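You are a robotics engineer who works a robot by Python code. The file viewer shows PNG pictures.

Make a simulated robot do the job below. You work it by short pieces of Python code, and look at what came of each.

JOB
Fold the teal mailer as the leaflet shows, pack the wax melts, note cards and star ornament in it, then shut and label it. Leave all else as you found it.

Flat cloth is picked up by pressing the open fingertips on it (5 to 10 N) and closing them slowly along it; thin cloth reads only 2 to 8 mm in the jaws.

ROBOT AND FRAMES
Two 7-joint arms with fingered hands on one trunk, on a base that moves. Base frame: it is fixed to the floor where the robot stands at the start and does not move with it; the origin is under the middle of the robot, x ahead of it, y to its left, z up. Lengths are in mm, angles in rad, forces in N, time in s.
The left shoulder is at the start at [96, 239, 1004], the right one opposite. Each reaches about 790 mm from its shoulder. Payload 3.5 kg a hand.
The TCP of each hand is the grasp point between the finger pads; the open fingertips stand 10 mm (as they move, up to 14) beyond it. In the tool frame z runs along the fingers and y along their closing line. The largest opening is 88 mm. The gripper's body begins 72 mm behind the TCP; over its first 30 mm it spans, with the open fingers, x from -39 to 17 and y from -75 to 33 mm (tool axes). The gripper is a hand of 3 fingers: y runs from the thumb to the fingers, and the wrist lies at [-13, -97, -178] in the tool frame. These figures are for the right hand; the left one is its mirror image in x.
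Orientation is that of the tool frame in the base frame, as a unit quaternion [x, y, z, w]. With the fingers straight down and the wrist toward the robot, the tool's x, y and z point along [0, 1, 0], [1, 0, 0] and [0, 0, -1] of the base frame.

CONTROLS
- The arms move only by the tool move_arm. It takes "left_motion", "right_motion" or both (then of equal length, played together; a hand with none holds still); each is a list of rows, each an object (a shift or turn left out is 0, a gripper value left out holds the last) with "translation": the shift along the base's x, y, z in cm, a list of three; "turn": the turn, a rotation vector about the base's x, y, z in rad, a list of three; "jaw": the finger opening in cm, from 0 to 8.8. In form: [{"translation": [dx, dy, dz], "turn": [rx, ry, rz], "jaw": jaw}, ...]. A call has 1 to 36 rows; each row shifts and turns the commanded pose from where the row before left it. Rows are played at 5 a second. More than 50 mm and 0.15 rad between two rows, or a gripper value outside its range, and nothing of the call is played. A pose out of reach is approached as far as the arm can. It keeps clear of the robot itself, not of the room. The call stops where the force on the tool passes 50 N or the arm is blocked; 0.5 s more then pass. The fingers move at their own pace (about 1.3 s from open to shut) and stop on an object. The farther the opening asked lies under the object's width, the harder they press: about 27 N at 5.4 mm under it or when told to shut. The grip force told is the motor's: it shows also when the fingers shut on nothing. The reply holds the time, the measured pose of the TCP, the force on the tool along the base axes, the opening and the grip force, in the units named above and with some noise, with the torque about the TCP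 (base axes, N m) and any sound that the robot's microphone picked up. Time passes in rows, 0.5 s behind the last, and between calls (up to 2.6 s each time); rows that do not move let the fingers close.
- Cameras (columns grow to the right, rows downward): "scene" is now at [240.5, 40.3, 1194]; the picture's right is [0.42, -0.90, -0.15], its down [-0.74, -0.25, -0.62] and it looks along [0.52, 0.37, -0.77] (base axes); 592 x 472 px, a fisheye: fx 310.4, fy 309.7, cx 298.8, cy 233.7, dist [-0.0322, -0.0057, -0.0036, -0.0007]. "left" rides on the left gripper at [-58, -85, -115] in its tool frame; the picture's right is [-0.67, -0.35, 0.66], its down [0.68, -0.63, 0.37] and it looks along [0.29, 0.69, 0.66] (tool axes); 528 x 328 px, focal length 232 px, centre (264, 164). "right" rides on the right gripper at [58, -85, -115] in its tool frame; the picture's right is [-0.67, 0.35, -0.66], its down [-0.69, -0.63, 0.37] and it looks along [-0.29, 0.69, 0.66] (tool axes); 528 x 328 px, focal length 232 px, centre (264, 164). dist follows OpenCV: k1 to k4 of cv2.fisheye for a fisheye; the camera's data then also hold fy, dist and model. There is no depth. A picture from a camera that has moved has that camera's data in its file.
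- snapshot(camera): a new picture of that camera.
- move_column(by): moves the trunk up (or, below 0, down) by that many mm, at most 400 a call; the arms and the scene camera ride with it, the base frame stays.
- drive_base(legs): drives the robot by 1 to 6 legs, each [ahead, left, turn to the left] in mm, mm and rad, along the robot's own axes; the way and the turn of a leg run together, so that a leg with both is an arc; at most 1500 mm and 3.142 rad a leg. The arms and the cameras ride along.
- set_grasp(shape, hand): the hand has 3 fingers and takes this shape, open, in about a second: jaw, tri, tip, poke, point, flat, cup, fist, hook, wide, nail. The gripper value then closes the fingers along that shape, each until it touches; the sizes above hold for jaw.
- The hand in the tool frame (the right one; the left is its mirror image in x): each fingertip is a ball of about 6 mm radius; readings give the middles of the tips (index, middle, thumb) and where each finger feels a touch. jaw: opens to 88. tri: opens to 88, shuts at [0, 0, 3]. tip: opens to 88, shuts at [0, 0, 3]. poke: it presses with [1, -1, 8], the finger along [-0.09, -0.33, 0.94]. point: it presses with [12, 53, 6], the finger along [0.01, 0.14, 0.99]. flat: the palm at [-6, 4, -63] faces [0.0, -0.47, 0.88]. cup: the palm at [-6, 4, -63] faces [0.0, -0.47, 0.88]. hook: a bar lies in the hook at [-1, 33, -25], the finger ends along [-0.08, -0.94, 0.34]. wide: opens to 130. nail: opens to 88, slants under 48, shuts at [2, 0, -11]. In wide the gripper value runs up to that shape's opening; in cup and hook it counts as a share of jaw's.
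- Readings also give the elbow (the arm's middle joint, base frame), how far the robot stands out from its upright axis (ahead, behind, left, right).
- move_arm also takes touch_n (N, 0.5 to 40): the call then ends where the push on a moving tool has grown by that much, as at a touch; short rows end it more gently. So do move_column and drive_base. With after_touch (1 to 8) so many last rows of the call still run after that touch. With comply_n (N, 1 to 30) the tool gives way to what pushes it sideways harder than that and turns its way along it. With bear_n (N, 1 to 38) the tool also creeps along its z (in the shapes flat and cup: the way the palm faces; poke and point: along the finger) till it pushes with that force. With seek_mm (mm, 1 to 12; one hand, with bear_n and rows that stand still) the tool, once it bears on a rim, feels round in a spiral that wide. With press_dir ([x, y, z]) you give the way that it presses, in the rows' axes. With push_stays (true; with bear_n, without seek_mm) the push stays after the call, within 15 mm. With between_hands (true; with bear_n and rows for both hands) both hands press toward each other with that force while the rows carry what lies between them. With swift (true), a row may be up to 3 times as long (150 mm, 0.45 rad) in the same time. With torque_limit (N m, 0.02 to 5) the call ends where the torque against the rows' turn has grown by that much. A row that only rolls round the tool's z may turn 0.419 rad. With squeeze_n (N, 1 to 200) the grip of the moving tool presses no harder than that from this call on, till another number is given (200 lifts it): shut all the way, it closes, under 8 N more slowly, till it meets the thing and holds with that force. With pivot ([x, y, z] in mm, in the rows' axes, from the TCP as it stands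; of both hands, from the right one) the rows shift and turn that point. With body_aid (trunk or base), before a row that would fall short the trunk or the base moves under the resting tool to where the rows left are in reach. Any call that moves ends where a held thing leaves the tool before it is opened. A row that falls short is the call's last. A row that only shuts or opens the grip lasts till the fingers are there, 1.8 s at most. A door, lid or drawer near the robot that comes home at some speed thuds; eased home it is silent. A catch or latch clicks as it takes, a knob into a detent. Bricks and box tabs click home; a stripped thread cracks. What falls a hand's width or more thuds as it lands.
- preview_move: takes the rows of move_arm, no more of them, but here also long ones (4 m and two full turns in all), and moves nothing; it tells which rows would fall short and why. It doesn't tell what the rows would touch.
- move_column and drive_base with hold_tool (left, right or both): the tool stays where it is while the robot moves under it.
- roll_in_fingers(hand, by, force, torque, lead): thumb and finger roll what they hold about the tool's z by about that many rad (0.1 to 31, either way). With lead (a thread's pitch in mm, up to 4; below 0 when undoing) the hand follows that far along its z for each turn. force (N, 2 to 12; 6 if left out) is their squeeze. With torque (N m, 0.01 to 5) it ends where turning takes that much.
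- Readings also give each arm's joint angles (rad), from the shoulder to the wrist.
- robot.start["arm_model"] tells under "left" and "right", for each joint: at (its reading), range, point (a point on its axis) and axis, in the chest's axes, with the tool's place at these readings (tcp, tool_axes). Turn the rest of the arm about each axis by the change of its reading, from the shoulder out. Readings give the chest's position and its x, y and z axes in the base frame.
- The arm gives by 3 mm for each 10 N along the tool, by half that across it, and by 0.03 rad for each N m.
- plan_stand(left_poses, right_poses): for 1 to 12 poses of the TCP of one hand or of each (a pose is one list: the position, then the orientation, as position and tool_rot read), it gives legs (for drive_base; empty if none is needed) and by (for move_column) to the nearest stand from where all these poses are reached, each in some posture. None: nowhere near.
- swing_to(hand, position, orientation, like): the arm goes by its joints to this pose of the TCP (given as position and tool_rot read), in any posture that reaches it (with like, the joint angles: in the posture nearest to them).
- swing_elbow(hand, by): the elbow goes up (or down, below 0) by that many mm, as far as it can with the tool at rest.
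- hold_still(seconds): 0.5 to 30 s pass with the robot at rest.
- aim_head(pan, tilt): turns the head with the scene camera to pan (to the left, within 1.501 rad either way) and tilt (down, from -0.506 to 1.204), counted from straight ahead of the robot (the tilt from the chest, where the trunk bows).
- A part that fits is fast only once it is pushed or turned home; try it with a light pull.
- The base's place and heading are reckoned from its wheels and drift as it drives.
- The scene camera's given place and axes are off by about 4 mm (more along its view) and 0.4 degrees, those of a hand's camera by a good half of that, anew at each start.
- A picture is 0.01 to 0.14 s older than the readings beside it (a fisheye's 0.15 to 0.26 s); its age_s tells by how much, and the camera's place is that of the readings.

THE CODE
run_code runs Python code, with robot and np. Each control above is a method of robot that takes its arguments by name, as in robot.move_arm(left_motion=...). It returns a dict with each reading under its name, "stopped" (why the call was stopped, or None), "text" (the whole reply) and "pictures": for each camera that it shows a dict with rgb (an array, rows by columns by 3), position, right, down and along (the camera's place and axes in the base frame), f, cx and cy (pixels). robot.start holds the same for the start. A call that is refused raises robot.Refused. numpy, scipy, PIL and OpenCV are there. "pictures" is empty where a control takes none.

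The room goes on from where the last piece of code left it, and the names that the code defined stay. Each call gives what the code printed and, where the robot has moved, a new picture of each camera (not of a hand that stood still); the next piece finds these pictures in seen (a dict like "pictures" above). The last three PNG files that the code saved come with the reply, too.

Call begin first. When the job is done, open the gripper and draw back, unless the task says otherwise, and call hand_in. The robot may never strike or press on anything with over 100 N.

Request:
begin()

```text
The code runs in /workdir/runs/start0.
t: 0.0
left_position: [367.7, 423.0, 931.5]
left_tool_rot: [0.708, 0.706, 0.0, 0.0]
left_wrist_force: [0.0, 0.0, -0.3]
left_moment: [-0.02, 0.0, -0.01]
left_finger_gap: 87.5
left_gripper_force: 0.1
left_shape: jaw
left_fingertips: [[-5.6, 49.0, 2.0], [8.8, 49.4, 2.9], [0.0, -50.0, 1.7]]
left_joint angles: [-0.572, 1.321, 1.342, 2.344, 2.066, -1.639, 0.949]
left_elbow: [23.4, 531.2, 999.5]
right_position: [469.4, -315.7, 958.2]
right_tool_rot: [0.707, 0.708, -0.001, -0.001]
right_wrist_force: [-0.2, 0.7, -0.7]
right_moment: [-0.01, -0.01, 0.01]
right_finger_gap: 87.7
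right_gripper_force: 0.1
right_shape: jaw
right_fingertips: [[5.2, 48.6, 1.6], [-9.2, 50.3, 3.1], [0.2, -50.4, 1.3]]
right_joint angles: [1.318, 2.002, -0.641, 2.307, -1.937, 1.358, -2.63]
right_elbow: [149.6, -515.8, 1117.8]
trunk travel left (down, up): [-100.0, 355.0]
robot x, y, heading: [-3.2, 1.7, -0.002]
stands out: [533.0, 242.0, 599.0, 591.0]
chest position: [69.8, 0.6, 1010.2]
chest axes: [[0.9453, -0.0001, -0.3261], [0.0, 1.0, -0.0003], [0.3261, 0.0003, 0.9453]]
head pan, tilt: [0.463, 0.59]
at 0 s; pictures: scene, right, left
```

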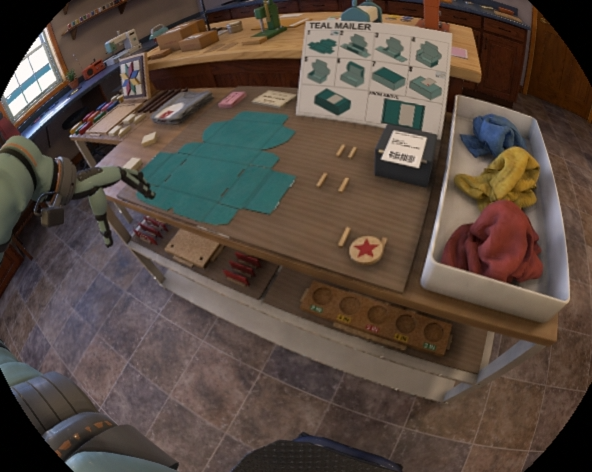

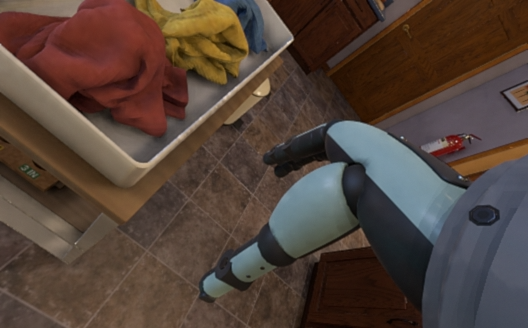

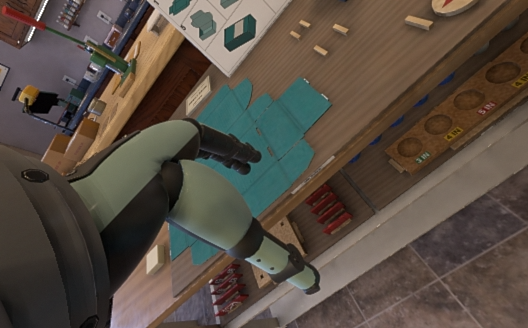

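```python
import numpy as np, cv2, os, json
from PIL import Image
print(robot.start.keys())
for k,v in robot.start.items():
    if k not in ('pictures','text'): print(k, v)
for k,p in robot.start['pictures'].items():
    print(k, {a:(b if a!='rgb' else b.shape) for a,b in p.items()})
im=robot.start['pictures']['scene']['rgb']
Image.fromarray(im).resize((592*3,472*3),Image.LANCZOS).save('s0.png')
Image.fromarray(im[10:150,285:465]).resize((180*7,140*7),Image.LANCZOS).save('s1.png')
print(os.getcwd(), os.listdir('.'))
```

```text
dict_keys(['stopped', 'text', 't', 'left_position', 'left_tool_rot', 'left_wrist_force', 'left_moment', 'left_finger_gap', 'left_gripper_force', 'left_shape', 'left_fingertips', 'left_joint angles', 'left_elbow', 'right_position', 'right_tool_rot', 'right_wrist_force', 'right_moment', 'right_finger_gap', 'right_gripper_force', 'right_shape', 'right_fingertips', 'right_joint angles', 'right_elbow', 'trunk travel left (down, up)', 'robot x, y, heading', 'stands out', 'chest position', 'chest axes', 'head pan, tilt', 'pictures', 'arm_model'])
stopped None
t 0.0
left_position [367.7, 423.0, 931.5]
left_tool_rot [0.708, 0.706, 0.0, 0.0]
left_wrist_force [0.0, 0.0, -0.3]
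left_moment [-0.02, 0.0, -0.01]
left_finger_gap 87.5
left_gripper_force 0.1
left_shape jaw
left_fingertips [[-5.6, 49.0, 2.0], [8.8, 49.4, 2.9], [0.0, -50.0, 1.7]]
left_joint angles [-0.572, 1.321, 1.342, 2.344, 2.066, -1.639, 0.949]
left_elbow [23.4, 531.2, 999.5]
right_position [469.4, -315.7, 958.2]
right_tool_rot [0.707, 0.708, -0.001, -0.001]
right_wrist_force [-0.2, 0.7, -0.7]
right_moment [-0.01, -0.01, 0.01]
right_finger_gap 87.7
right_gripper_force 0.1
right_shape jaw
right_fingertips [[5.2, 48.6, 1.6], [-9.2, 50.3, 3.1], [0.2, -50.4, 1.3]]
right_joint angles [1.318, 2.002, -0.641, 2.307, -1.937, 1.358, -2.63]
right_elbow [149.6, -515.8, 1117.8]
trunk travel left (down, up) [-100.0, 355.0]
robot x, y, heading [-3.2, 1.7, -0.002]
stands out [533.0, 242.0, 599.0, 591.0]
chest position [69.8, 0.6, 1010.2]
chest axes [[0.9453, -0.0001, -0.3261], [0.0, 1.0, -0.0003], [0.3261, 0.0003, 0.9453]]
head pan, tilt [0.463, 0.59]
arm_model {'left': {'at': [-0.57282, 1.32087, 1.34129, 2.34433, 2.06577, -1.63904, 0.94859], 'range': [[-1.15192, 2.96706], [-0.40143, 2.56563], [-2.56563, 2.56563], [0.03491, 2.51327], [-2.86234, 2.86234], [-2.86234, 2.86234], [-3.00197, 3.00197]], 'point': [[36.9, 172.7, 0.5], [26.1, 239.2, 3.6], [0.5, 324.5, -11.6], [-40.6, 532.7, -26.8], [26.3, 518.9, 40.5], [153.6, 434.7, 160.8], [199.3, 434.7, 130.2]], 'axis': [[0.0009, -0.9553, -0.2958], [0.8418, 0.1604, -0.5154], [0.2829, -0.9443, 0.1682], [0.7152, 0.0908, -0.693], [-0.6549, 0.4333, -0.6191], [-0.8078, -0.5038, -0.306], [-0.8304, 0.0003, 0.5572]], 'slides': [False, False, False, False, False, False, False], 'tcp': [303.5, 422.0, 24.6], 'tool_axes': [[0.0008, 1.0, 0.0006], [0.9447, -0.0009, 0.3279], [0.3279, 0.0003, -0.9447]]}, 'right': {'at': [1.31842, 2.00102, -0.64001, 2.30767, -1.93801, 1.35839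, -2.62951], 'range': [[-1.15192, 2.96706], [-0.40143, 2.56563], [-2.56563, 2.56563], [0.03491, 2.51327], [-2.86234, 2.86234], [-2.86234, 2.86234], [-3.00197, 3.00197]], 'point': [[36.9, -173.3, 0.5], [56.2, -236.3, 14.8], [44.8, -321.0, 44.0], [40.4, -515.4, 130.2], [112.7, -468.1, 171.8], [240.4, -329.6, 219.7], [286.1, -329.5, 189.0]], 'axis': [[-0.0007, -0.9554, 0.2953], [-0.2471, -0.2859, -0.9258], [-0.1266, -0.9378, 0.3234], [-0.623, 0.3289, 0.7097], [0.6567, 0.7128, 0.2462], [0.1787, 0.755, -0.6309], [0.8303, 0.0003, -0.5573]], 'slides': [False, False, False, False, False, False, False], 'tcp': [390.2, -316.8, 83.4], 'tool_axes': [[-0.0002, 1.0, 0.0002], [0.9448, 0.0001, 0.3277], [0.3277, 0.0002, -0.9448]]}}
scene {'position': array([ 240.5,   40.3, 1194. ]), 'right': array([ 0.4211, -0.8953, -0.1451]), 'down': array([-0.7415, -0.2478, -0.6235]), 'along': array([ 0.5223,  0.3701, -0.7682]), 'f': 310.4, 'cx': 298.8, 'cy': 233.7, 'fy': 309.7, 'dist': array([-0.0322, -0.0057, -0.0036, -0.0007]), 'model': 'fisheye', 'age_s': 0.24, 'rgb': (472, 592, 3)}
right {'position': array([ 384.7, -258. , 1073. ]), 'right': array([ 0.3485, -0.6695,  0.656 ]), 'down': array([-0.6299, -0.6855, -0.3651]), 'along': array([ 0.6942, -0.286 , -0.6606]), 'f': 232.5, 'cx': 264.0, 'cy': 164.0, 'age_s': 0.095, 'rgb': (328, 528, 3)}
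left {'position': array([ 281.7,  363.6, 1044.3]), 'right': array([-0.3503, -0.67  , -0.6545]), 'down': array([-0.6285,  0.6862, -0.3662]), 'along': array([ 0.6945,  0.2831, -0.6615]), 'f': 232.5, 'cx': 264.0, 'cy': 164.0, 'age_s': 0.112, 'rgb': (328, 528, 3)}
/workdir/runs/start0 ['now.json', '.link', 's0.png', '.new', '.mark', '.shown', 's1.png', 'printed.txt', 'pics']
at 0 s; pictures: s0.png, s1.png
```

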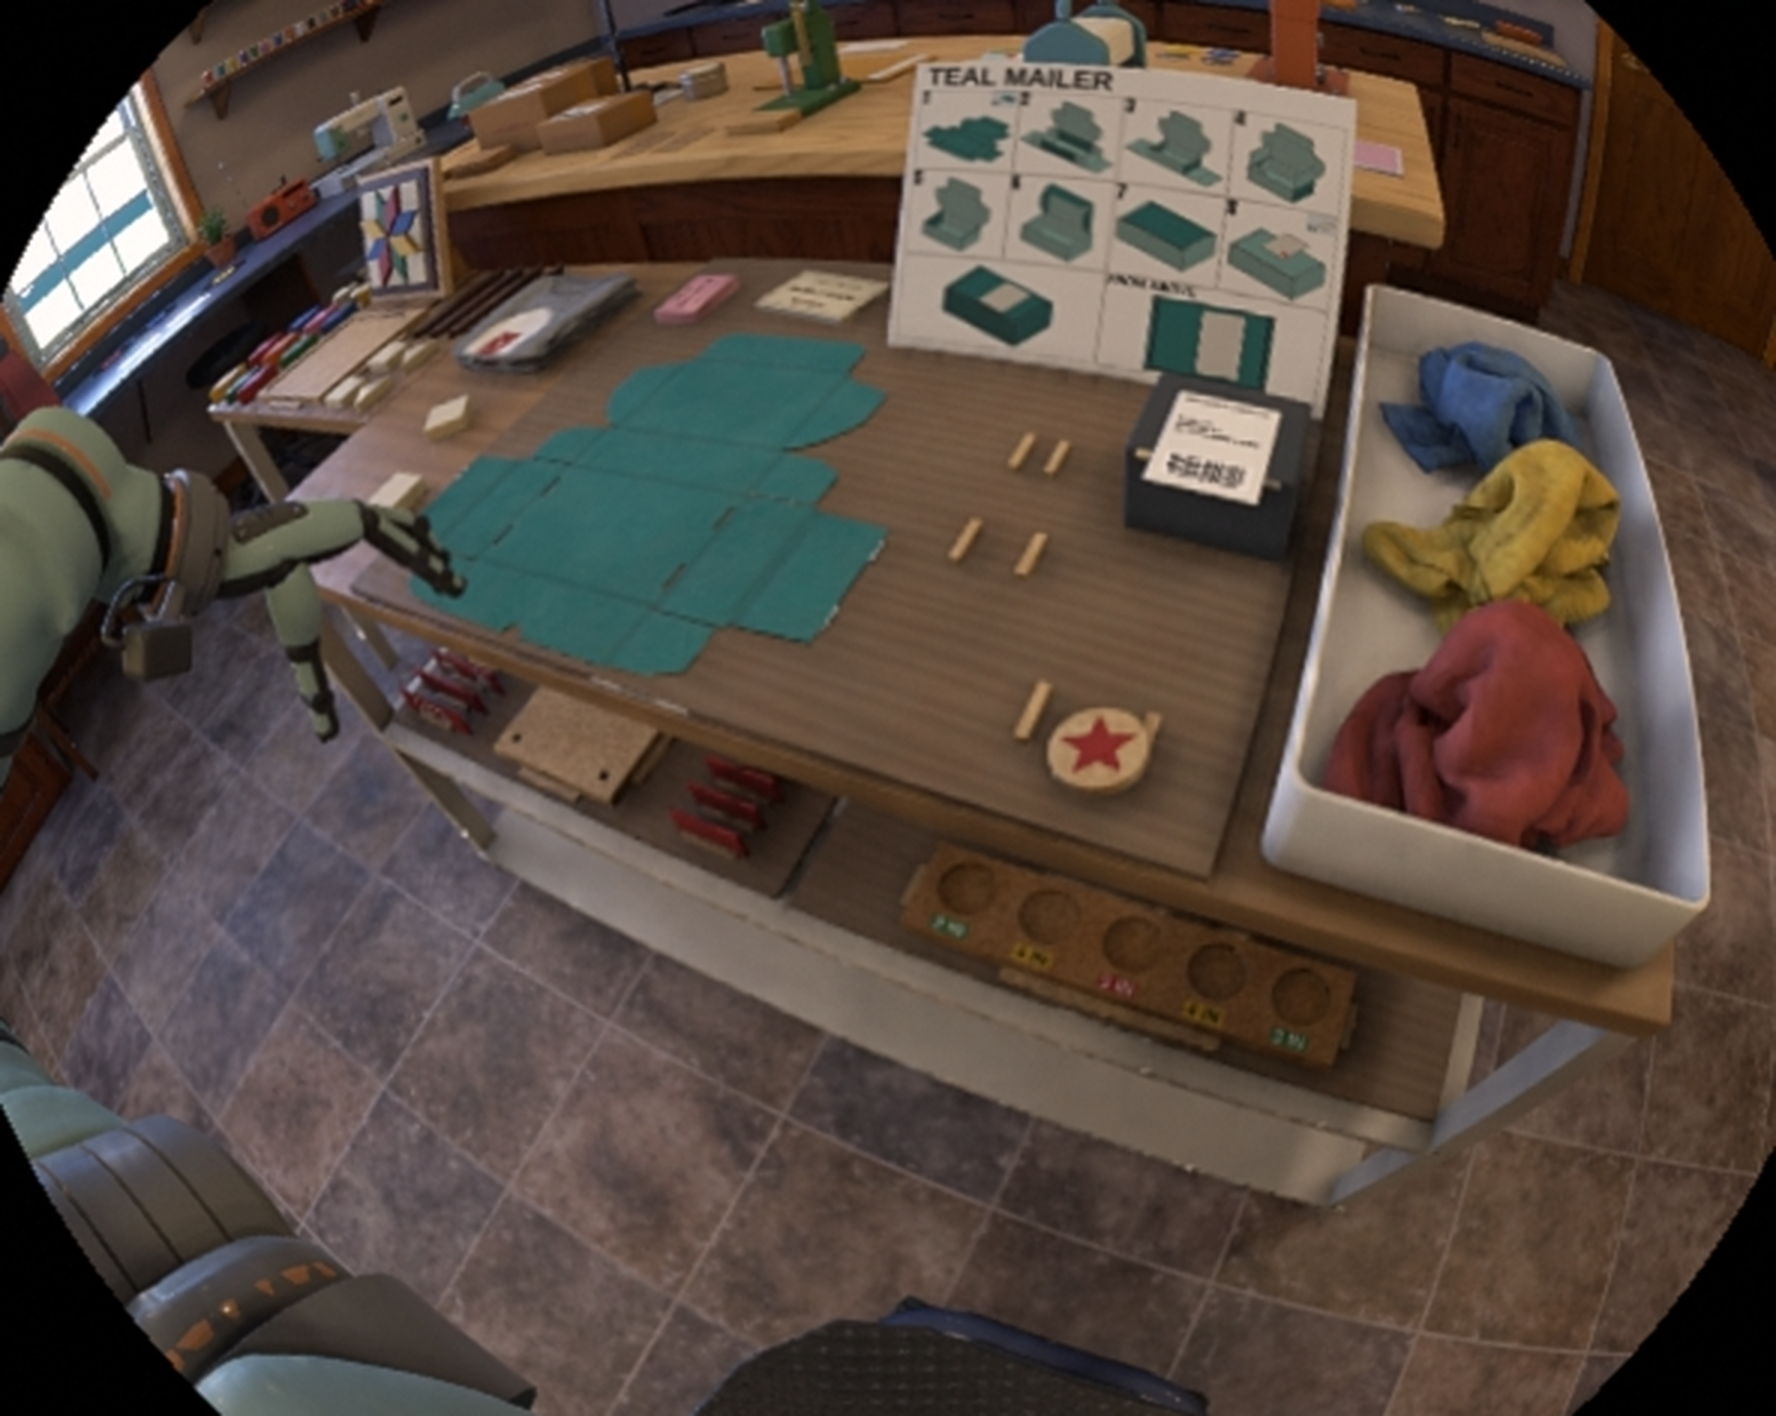

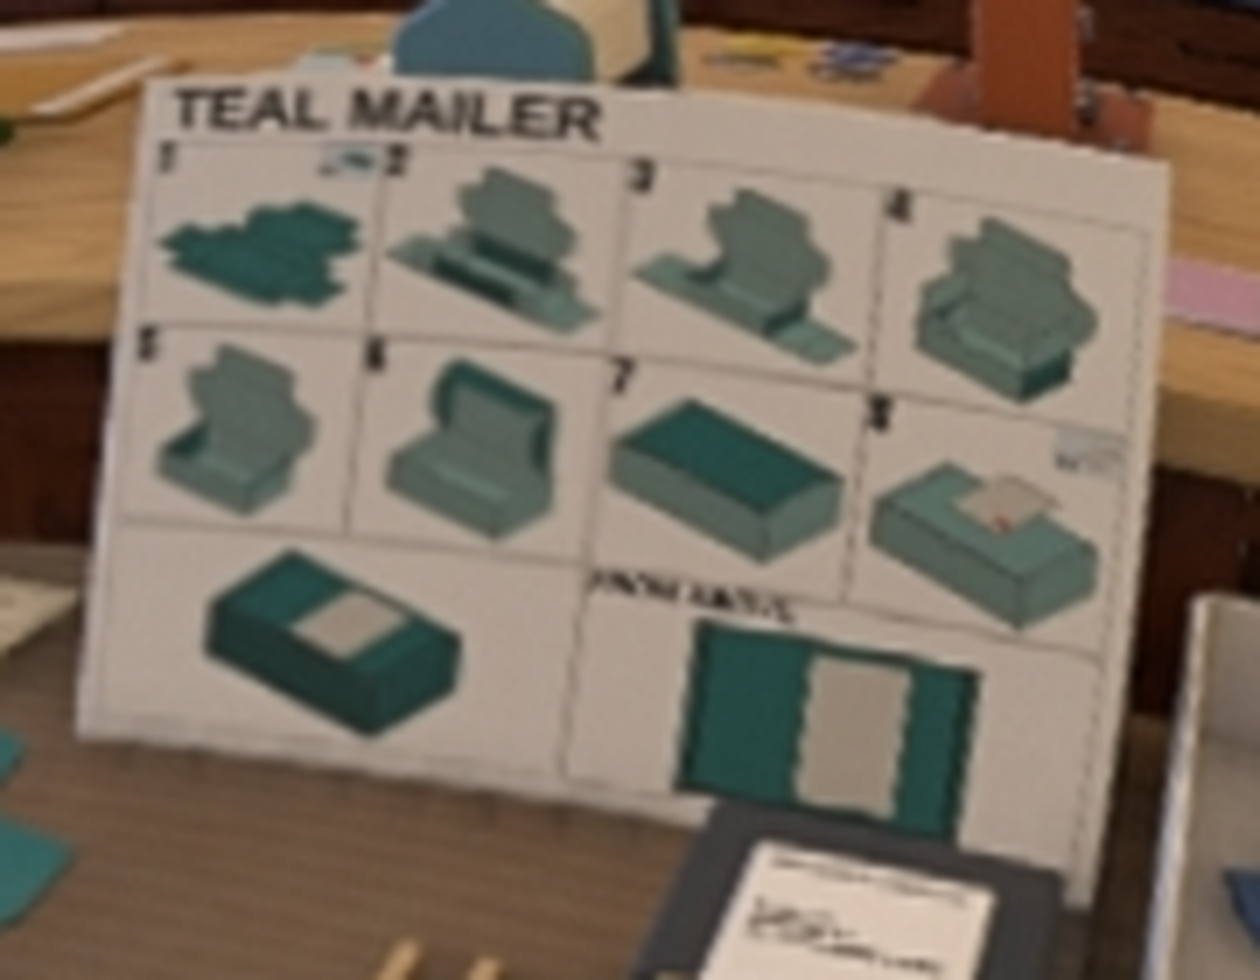

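```python
import numpy as np, cv2, time, pickle
from PIL import Image, ImageDraw
from scipy.spatial.transform import Rotation as Rot
np.set_printoptions(precision=2, suppress=True, linewidth=160)
def ray(p,u,v):
    if p.get('model')=='fisheye':
        K=np.array([[p['f'],0,p['cx']],[0,p['fy'],p['cy']],[0,0,1.]])
        x=(u-p['cx'])/p['f']; y=(v-p['cy'])/p['fy']; td=np.hypot(x,y)
        k=p['dist']; th=td
        for i in range(20):
            th=td/(1+k[0]*th**2+k[1]*th**4+k[2]*th**6+k[3]*th**8)
        s=np.sin(th)/max(td,1e-9)
        d=np.array([x*s,y*s,np.cos(th)])
    else:
        d=np.array([(u-p['cx'])/p['f'],(v-p['cy'])/p['f'],1.]); d/=np.linalg.norm(d)
    return np.array(p['position'],float), d[0]*np.array(p['right'])+d[1]*np.array(p['down'])+d[2]*np.array(p['along'])
def proj(p,P):
    P=np.asarray(P,float); D=P-np.array(p['position'])
    x=D@np.array(p['right']); y=D@np.array(p['down']); z=D@np.array(p['along'])
    if p.get('model')=='fisheye':
        r=np.hypot(x,y); th=np.arctan2(r,z); k=p['dist']
        td=th*(1+k[0]*th**2+k[1]*th**4+k[2]*th**6+k[3]*th**8)
        s=td/np.maximum(r,1e-9)
        return np.stack([p['cx']+p['f']*x*s,p['cy']+p['fy']*y*s],-1)
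    z=np.where(z>1,z,np.nan)
    return np.stack([p['cx']+p['f']*x/z,p['cy']+p['f']*y/z],-1)
def hit(p,u,v,z):
    o,d=ray(p,u,v); return o+d*(z-o[2])/d[2]
def tri(obs):
    A=np.zeros((3,3)); b=np.zeros(3); L=[]
    for p,u,v in obs:
        o,d=ray(p,u,v); M=np.eye(3)-np.outer(d,d); A+=M; b+=M@o; L.append((o,M))
    X=np.linalg.solve(A,b)
    return X,[round(float(np.linalg.norm(M@(X-o))),1) for o,M in L]
def zoom(p,box,s,name,grid=10):
    im=p['rgb'] if isinstance(p,dict) else p
    x0,y0,x1,y1=box
    I=Image.fromarray(im[y0:y1,x0:x1]).resize((int((x1-x0)*s),int((y1-y0)*s)),Image.BICUBIC)
    d=ImageDraw.Draw(I)
    if grid:
        for x in range((x0//grid+1)*grid,x1,grid):
            X=(x-x0+.5)*s; d.line([X,0,X,6],fill=(255,255,0)); 
            if x%(2*grid)==0: d.text((X-8,8),str(x),fill=(255,255,0))
        for y in range((y0//grid+1)*grid,y1,grid):
            Y=(y-y0+.5)*s; d.line([0,Y,6,Y],fill=(255,255,0)); 
            if y%(2*grid)==0: d.text((8,Y-5),str(y),fill=(255,255,0))
    I.save(name); return I
S0=robot.start['pictures']
zoom(S0['scene'],(100,80,420,290),4,'a.png')
zoom(S0['left'],(150,0,528,240),3.5,'b.png')
```

```text
at 0 s; pictures: a.png, b.png
```

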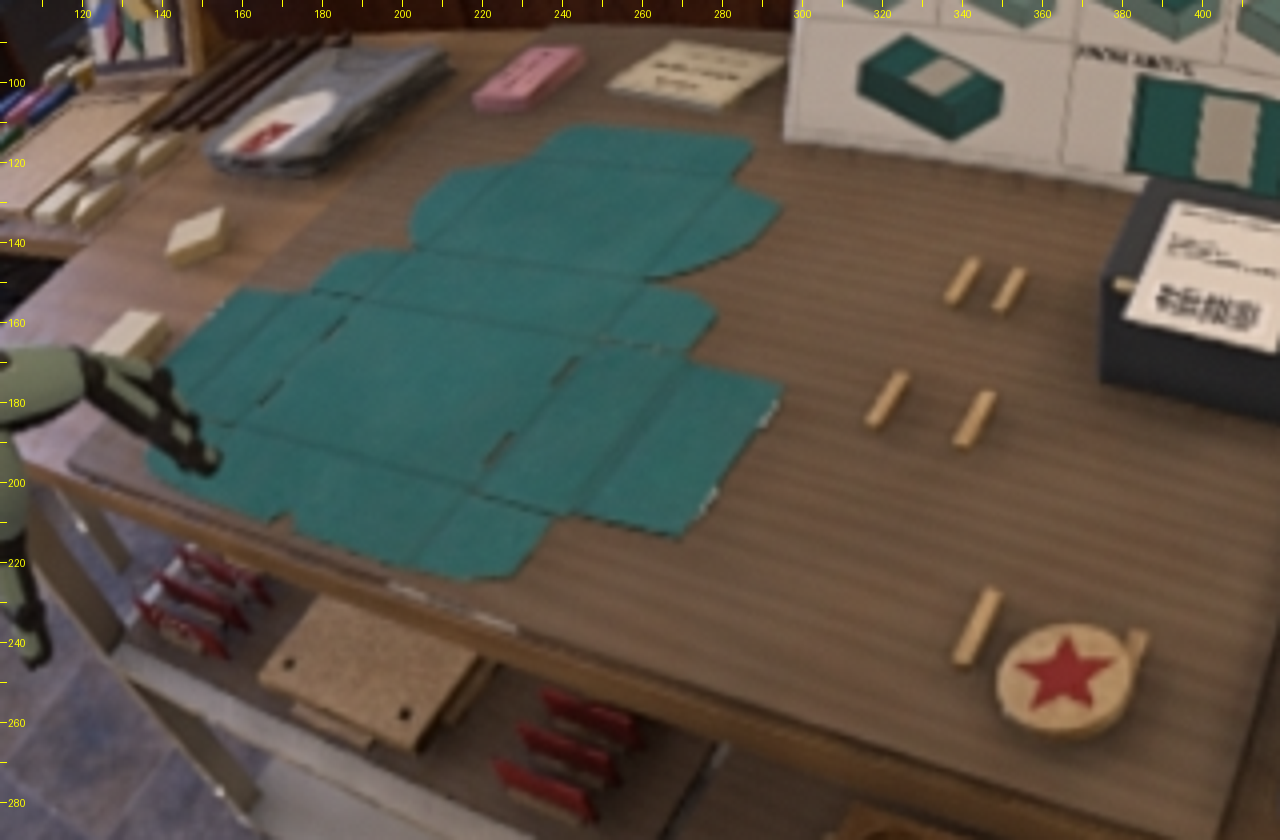

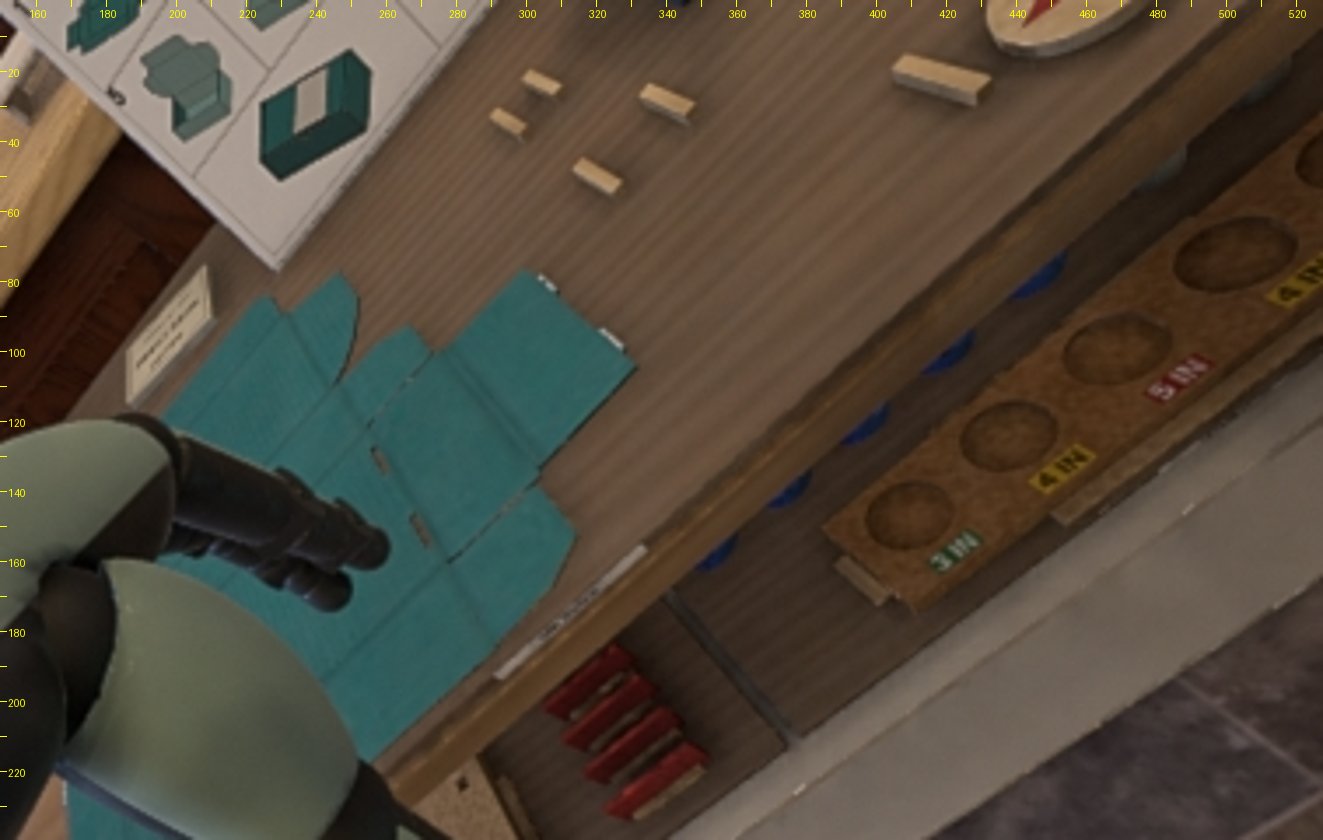

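```python
sc=S0['scene']; lf=S0['left']
def zz(box,s,X,Y): return box[0]+X/s-.5, box[1]+Y/s-.5
A=lambda X,Y: zz((100,80),4,X,Y); B=lambda X,Y: zz((150,0),3.5,X,Y)
for a,b in [((683,538),(636,368)),((783,386),(527,269)),((783,207),(340,272)),((784,140),(277,271)),((566,371),(380,460)),((498,451),(421,530)),((886,398),(597,173)),((975,417),(668,101))]:
    print(tri([(sc,*A(*a)),(lf,*B(*b))]))
def top(p,z,xr,yr,s=2,name=None,grid=50,marks=None):
    xs=np.arange(xr[1],xr[0],-1/s); ys=np.arange(yr[1],yr[0],-1/s)
    X,Y=np.meshgrid(xs,ys,indexing='ij'); P=np.stack([X,Y,np.full_like(X,z)],-1)
    uv=np.nan_to_num(proj(p,P),nan=-10).astype(np.float32)
    im=cv2.remap(p['rgb'],uv[...,0],uv[...,1],cv2.INTER_CUBIC)
    I=Image.fromarray(im); d=ImageDraw.Draw(I,'RGBA')
    if grid:
        for x in range(int(np.ceil(xr[0]/grid)*grid),int(xr[1]),grid):
            r=(xr[1]-x)*s; d.line([0,r,I.size[0],r],fill=(255,255,0,50)); d.text((2,r-11),str(x),fill=(255,255,0))
        for y in range(int(np.ceil(yr[0]/grid)*grid),int(yr[1]),grid):
            c=(yr[1]-y)*s; d.line([c,0,c,I.size[1]],fill=(255,255,0,50)); d.text((c+2,2),str(y),fill=(255,255,0))
    if marks is not None:
        for m in marks:
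            r=(xr[1]-m[0])*s; c=(yr[1]-m[1])*s; d.ellipse([c-3,r-3,c+3,r+3],outline=(255,0,0))
    if name: I.save(name)
    return I
top(sc,800,(350,1100),(-250,1000),1.2,'a.png')
```

```text
(array([569.47, 330.3 , 753.21]), [1.5, 1.5])
(array([681.74, 327.13, 758.88]), [0.3, 0.3])
(array([851.57, 409.08, 759.23]), [1.1, 1.1])
(array([934.91, 448.2 , 760.92]), [1.2, 1.2])
(array([661.17, 460.32, 759.82]), [0.7, 0.7])
(array([590.04, 460.76, 761.54]), [1.4, 1.4])
(array([685.53, 267.27, 762.86]), [1.5, 1.5])
(array([688.14, 218.31, 758.83]), [0.7, 0.7])
at 0 s; pictures: a.png
```

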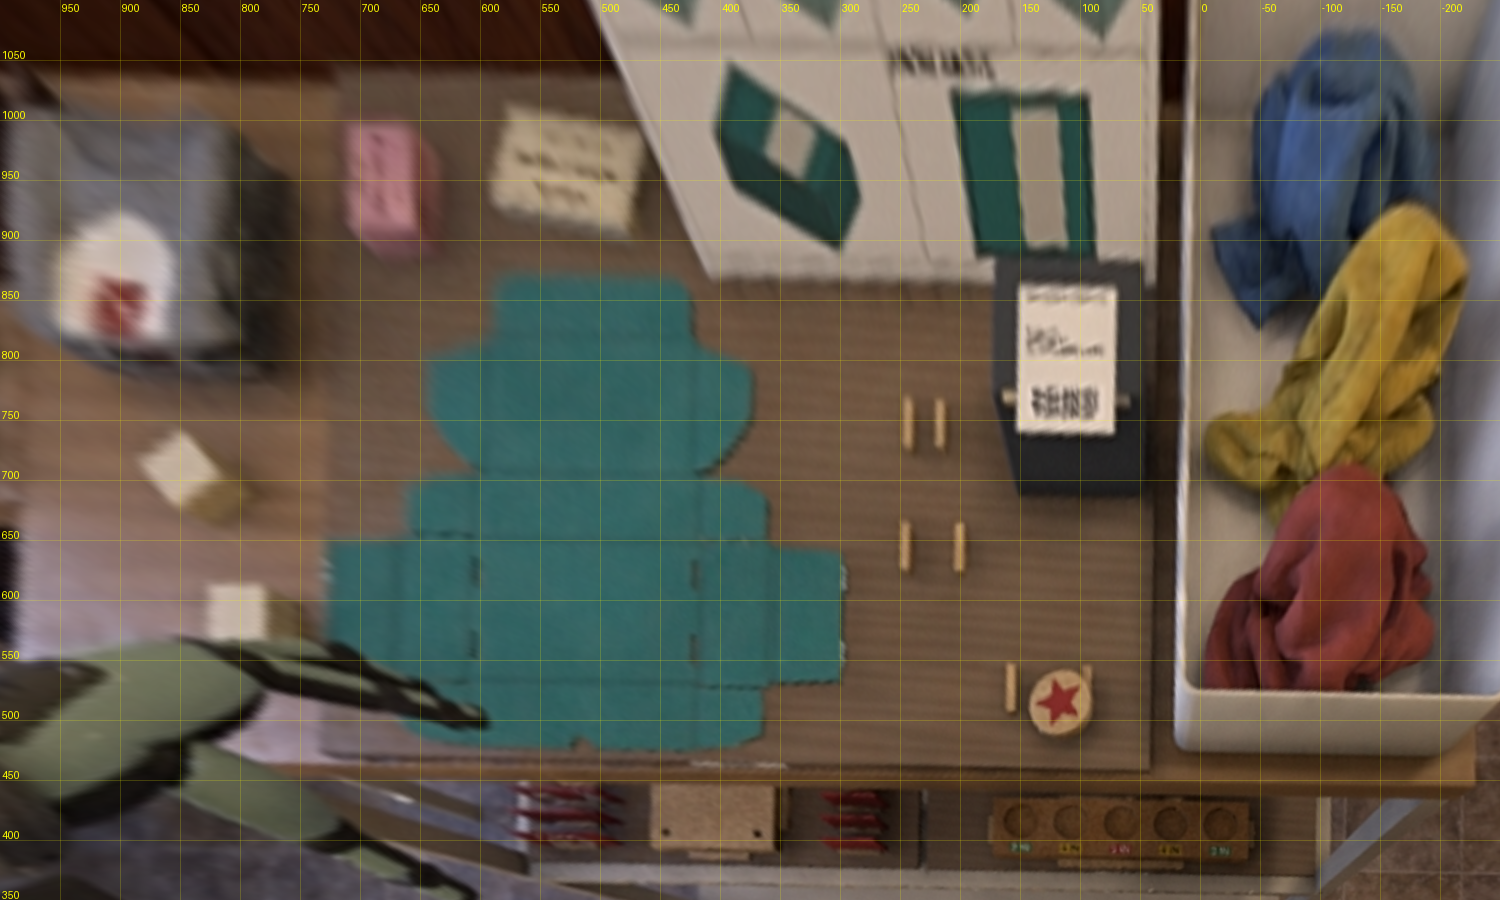

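```python
r=robot.aim_head(pan=1.3,tilt=0.8)
print(r['text'])
p1=r['pictures'].get('scene') or robot.snapshot(camera='scene')['pictures']['scene']
zoom(p1,(0,0,592,472),2,'a.png',grid=20)
r=robot.aim_head(pan=0.8,tilt=0.3)
p2=r['pictures'].get('scene') or robot.snapshot(camera='scene')['pictures']['scene']
zoom(p2,(0,0,592,472),2,'b.png',grid=20)
```

```text
t: 1.6
left_position: [367.5, 423.2, 931.4]
left_tool_rot: [0.708, 0.706, 0.0, 0.0]
left_wrist_force: [0.1, -0.4, 0.4]
left_moment: [-0.03, 0.01, 0.02]
left_finger_gap: 87.5
left_gripper_force: 0.1
left_shape: jaw
left_fingertips: [[-5.6, 49.0, 2.0], [8.8, 49.4, 2.9], [0.0, -50.0, 1.7]]
left_joint angles: [-0.572, 1.321, 1.342, 2.344, 2.066, -1.639, 0.948]
left_elbow: [23.4, 531.2, 999.5]
right_position: [469.6, -315.7, 957.8]
right_tool_rot: [0.707, 0.708, -0.001, -0.001]
right_wrist_force: [1.2, 0.4, 0.1]
right_moment: [0.02, 0.0, 0.0]
right_finger_gap: 87.7
right_gripper_force: 0.1
right_shape: jaw
right_fingertips: [[5.2, 48.6, 1.6], [-9.2, 50.3, 3.1], [0.2, -50.4, 1.3]]
right_joint angles: [1.318, 1.998, -0.641, 2.307, -1.939, 1.36, -2.63]
right_elbow: [153.7, -510.6, 1117.2]
trunk travel left (down, up): [-100.0, 355.0]
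robot x, y, heading: [-3.2, 1.7, -0.002]
stands out: [533.0, 242.0, 599.0, 591.0]
chest position: [69.8, 0.6, 1010.2]
chest axes: [[0.9453, -0.0001, -0.3261], [0.0, 1.0, -0.0003], [0.3261, 0.0003, 0.9453]]
head pan, tilt: [1.3, 0.801]
at 3 s; pictures: scene, a.png, b.png
```

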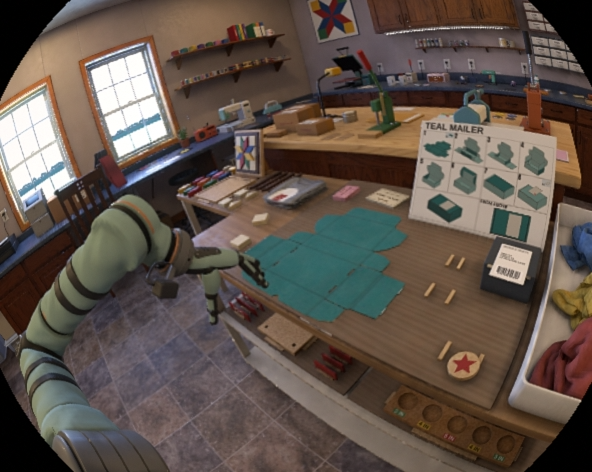

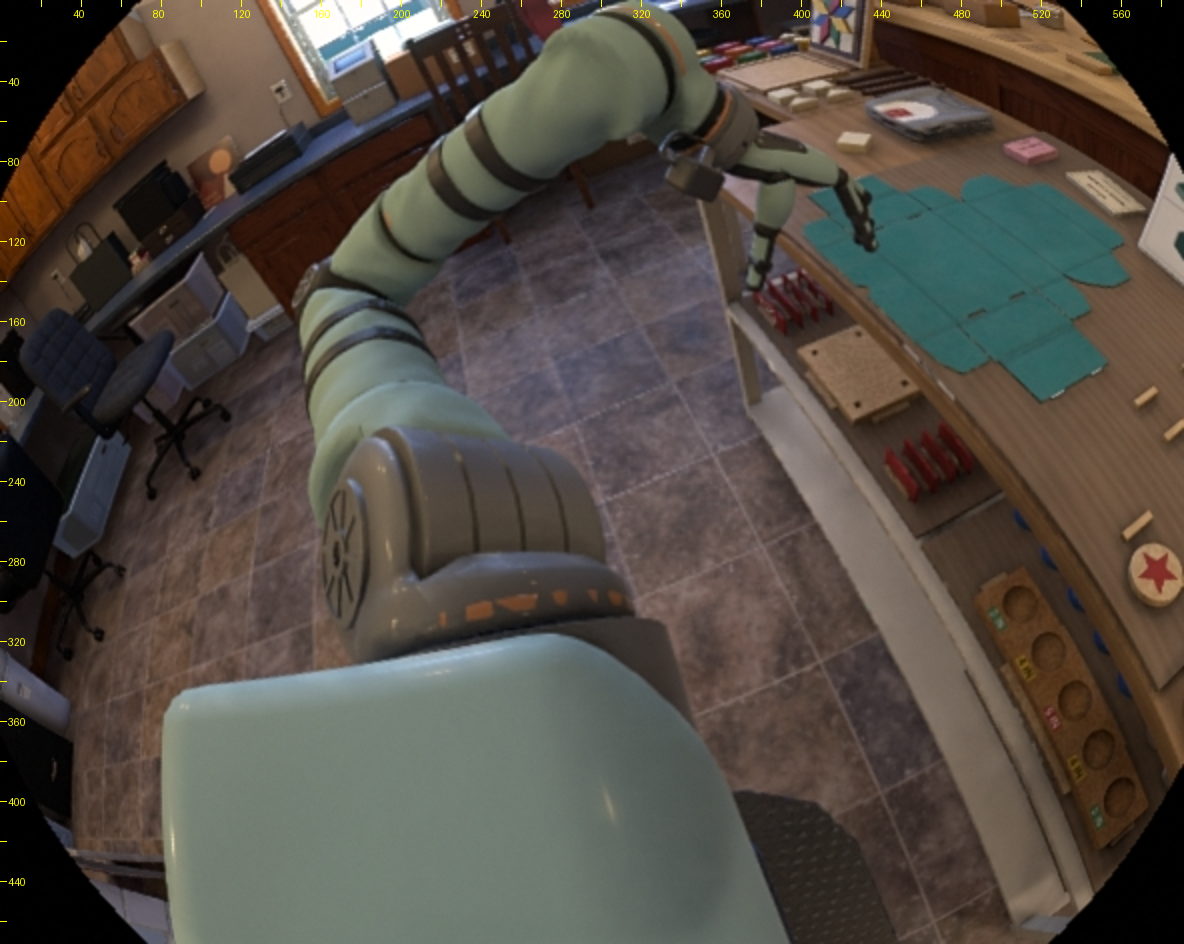

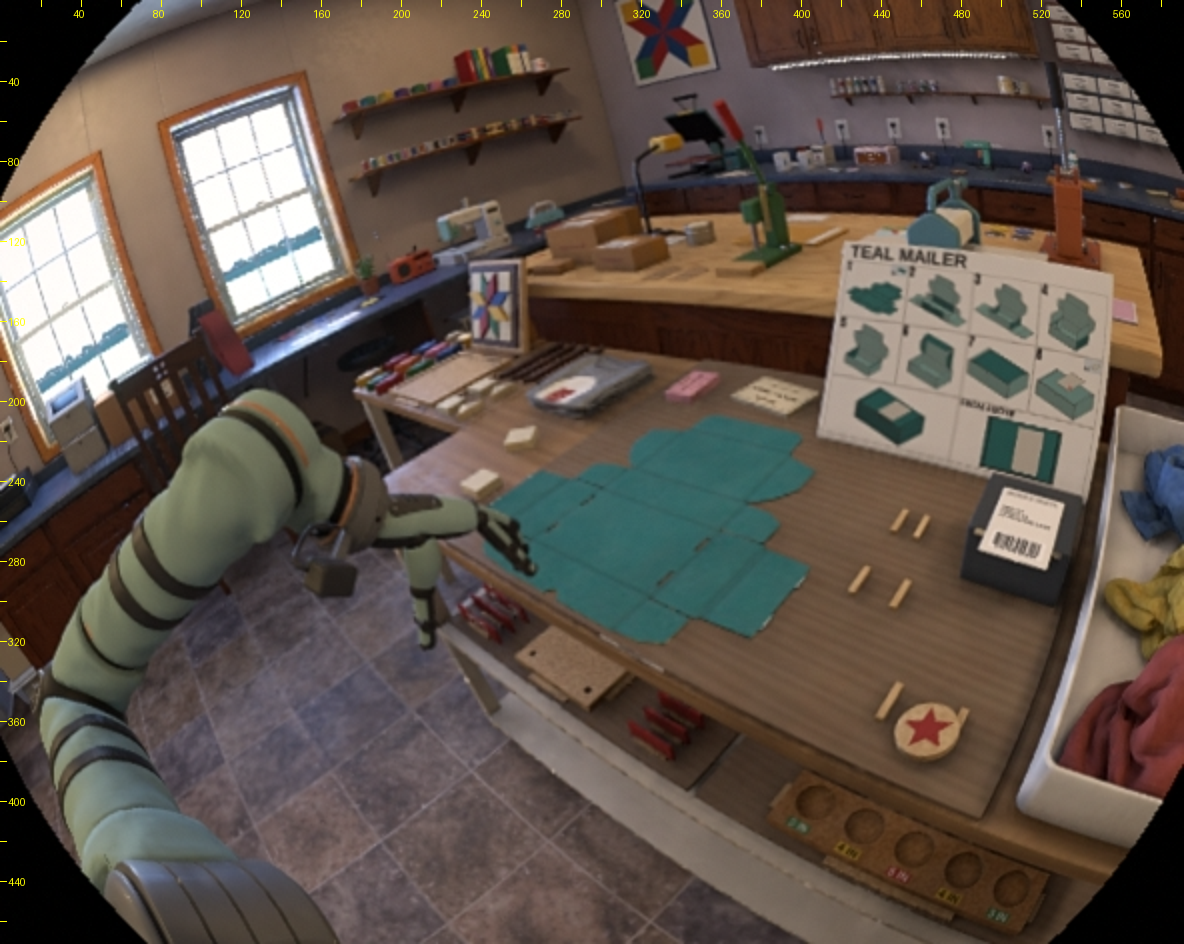

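```python
ST={}
def upd(r):
    for k,v in r.items():
        if k not in ('pictures',): ST[k]=v
    return r
upd(r)
def pose(h): return np.array(ST[h+'_position'],float), Rot.from_quat(ST[h+'_tool_rot'])
def brief(r=None):
    r=r or ST
    s=f"t={r.get('t')} stop={r.get('stopped')}"
    for h in ('left','right'):
        if h+'_position' in r:
            R=Rot.from_quat(r[h+'_tool_rot']).as_matrix()
            s+=f"\n {h[0].upper()} p={np.array(r[h+'_position'])} z={R[:,2]} y={R[:,1]} F={np.array(r[h+'_wrist_force'])} gap={r[h+'_finger_gap']} gf={r[h+'_gripper_force']}"
    known=('t:','left_position','left_tool_rot','left_wrist_force','left_moment','left_finger_gap','left_gripper_force','left_shape','left_fingertips','left_joint','left_elbow','right_position','right_tool_rot','right_wrist_force','right_moment','right_finger_gap','right_gripper_force','right_shape','right_fingertips','right_joint','right_elbow','trunk travel','robot x','stands out','chest ','head pan')
    for l in r.get('text','').split('\n'):
        if l.strip() and not l.startswith(known): s+='\n  | '+l
    print(s)
def rows_between(p0,R0,p1,R1,n,jaw=None):
    rv=(R1*R0.inv()).as_rotvec(); out=[]
    for i in range(n):
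        row={'translation':((p1-p0)/n/10).tolist(),'turn':(rv/n).tolist()}
        if jaw is not None: row['jaw']=jaw/10
        out.append(row)
    return out
def nrows(p0,R0,p1,R1,step=30,astep=0.12):
    return max(1,int(np.ceil(np.linalg.norm(p1-p0)/step-1e-6)),int(np.ceil((R1*R0.inv()).magnitude()/astep-1e-6)))
def mkrows(L=None,R=None,step=30,astep=0.12):
    # L,R: lists of waypoints (pos, rot or None, jaw or None)
    W={'left':L,'right':R}; cur={h:pose(h) for h in W if W[h]}
    rows={h:[] for h in cur}; K=max(len(W[h]) for h in cur)
    for k in range(K):
        tg={}
        for h in cur:
            w=W[h][min(k,len(W[h])-1)]
            p=cur[h][0] if w[0] is None else np.array(w[0],float)
            Rr=cur[h][1] if (len(w)<2 or w[1] is None) else w[1]
            tg[h]=(p,Rr,w[2] if len(w)>2 else None)
        n=max(nrows(*cur[h],tg[h][0],tg[h][1],step,astep) for h in cur)
        for h in cur:
            rows[h]+=rows_between(*cur[h],tg[h][0],tg[h][1],n,tg[h][2]); cur[h]=tg[h][:2]
    return rows
def go(L=None,R=None,step=30,astep=0.12,quiet=False,**kw):
    rows=mkrows(L,R,step,astep); n=len(next(iter(rows.values())))
    for i in range(0,n,36):
        r=upd(robot.move_arm(**{h+'_motion':rows[h][i:i+36] for h in rows},**kw))
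        if r['stopped']: break
    if not quiet or r['stopped']: brief(r)
    return r
def prev(L=None,R=None,step=30,astep=0.12):
    rows=mkrows(L,R,step,astep); n=len(next(iter(rows.values())))
    if n>36: rows=mkrows(L,R,200,0.6)
    r=robot.preview_move(**{h+'_motion':rows[h] for h in rows}); print(r['text']); return r
def snap(c):
    r=robot.snapshot(camera=c); return r['pictures'][c]
def RZY(z,y):
    z=np.array(z,float); z/=np.linalg.norm(z); y=np.array(y,float); y-=z*(y@z); y/=np.linalg.norm(y)
    return Rot.from_matrix(np.stack([np.cross(y,z),y,z],1))
DOWN=RZY([0,0,-1],[1,0,0])
go(R=[(pose('right')[0]+[-30,0,50],)],L=[(pose('left')[0]+[0,0,50],)])
r=upd(robot.drive_base(legs=[[0,480,0]])); print(r['text'])
r=upd(robot.aim_head(pan=0,tilt=0.5))
```

```text
t=4.4 stop=None
 L p=[366.6 422.  983.7] z=[ 0.  0. -1.] y=[ 1. -0.  0.] F=[-0.2  0.5  0.8] gap=87.5 gf=0.0
 R p=[ 439.5 -317.2 1011.5] z=[-0. -0. -1.] y=[ 1.  0. -0.] F=[-0.1  0.6 -1.3] gap=87.8 gf=0.0
  | left joints allow a turn about the tool's z of: [1.047, -1.222]
  | right joints allow a turn about the tool's z of: [5.76, -0.175]
t: 7.4
left_position: [362.7, 898.6, 984.0]
left_tool_rot: [0.707, 0.707, 0.001, -0.001]
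left_wrist_force: [0.4, 0.2, 0.1]
left_moment: [-0.02, -0.01, 0.01]
left_finger_gap: 87.5
left_gripper_force: 0.0
left_shape: jaw
left_fingertips: [[-5.6, 49.0, 2.0], [8.8, 49.4, 2.9], [0.0, -50.0, 1.7]]
left_joint angles: [-0.614, 1.41, 1.531, 2.257, 2.246, -1.765, 1.005]
left_elbow: [32.5, 1013.3, 1022.0]
right_position: [436.1, 158.7, 1009.2]
right_tool_rot: [0.706, 0.708, 0.0, -0.002]
right_wrist_force: [-0.5, -1.0, 0.6]
right_moment: [-0.01, -0.02, 0.02]
right_finger_gap: 87.8
right_gripper_force: 0.2
right_shape: jaw
right_fingertips: [[5.2, 48.6, 1.6], [-9.2, 50.3, 3.1], [0.2, -50.4, 1.3]]
right_joint angles: [1.398, 2.105, -0.548, 2.293, -1.773, 1.466, -2.751]
right_elbow: [118.6, -31.0, 1133.2]
trunk travel left (down, up): [-100.0, 355.0]
robot x, y, heading: [-4.4, 477.5, 0.007]
stands out: [502.0, 242.0, 602.0, 587.0]
chest position: [68.2, 475.9, 1009.3]
chest axes: [[0.9454, 0.0021, -0.326], [-0.0017, 1.0, 0.0015], [0.326, -0.0009, 0.9454]]
head pan, tilt: [0.799, 0.3]
at 9 s; pictures: scene, right, left
```

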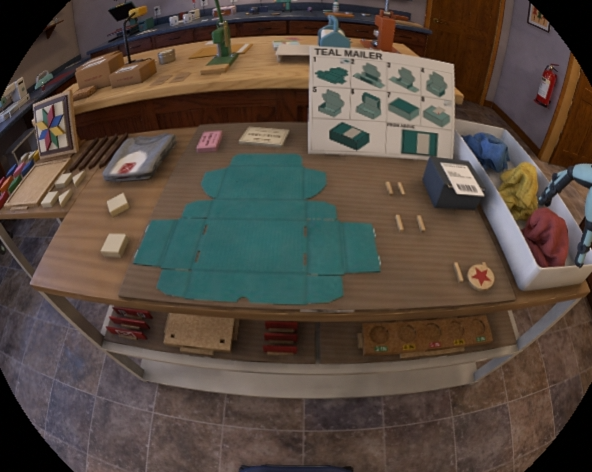

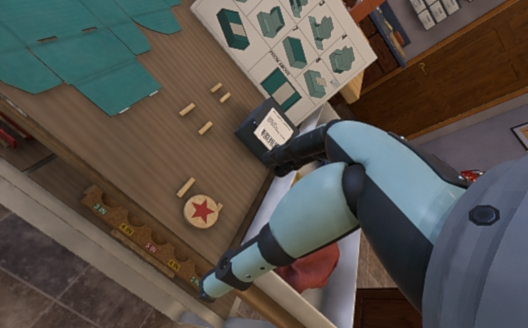

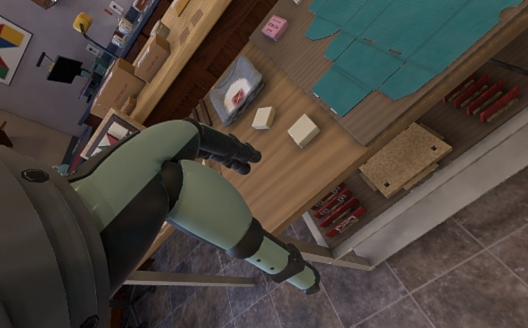

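```python
sc1=seen['scene']
print({a:b for a,b in sc1.items() if a!='rgb'})
top(sc1,760,(430,1150),(-50,1150),1.25,'a.png')
zoom(sc1,(300,40,470,165),7,'b.png',grid=0)
zoom(sc1,(90,115,310,265),6,'c.png')
```

```text
{'position': array([ 251.3,  477.9, 1197.9]), 'right': array([ 0., -1.,  0.]), 'down': array([-0.74, -0.  , -0.67]), 'along': array([ 0.67,  0.  , -0.74]), 'f': 310.4, 'cx': 298.8, 'cy': 233.7, 'fy': 309.7, 'dist': array([-0.03, -0.01, -0.  , -0.  ]), 'model': 'fisheye', 'age_s': 0.25}
at 9 s; pictures: a.png, b.png, c.png
```

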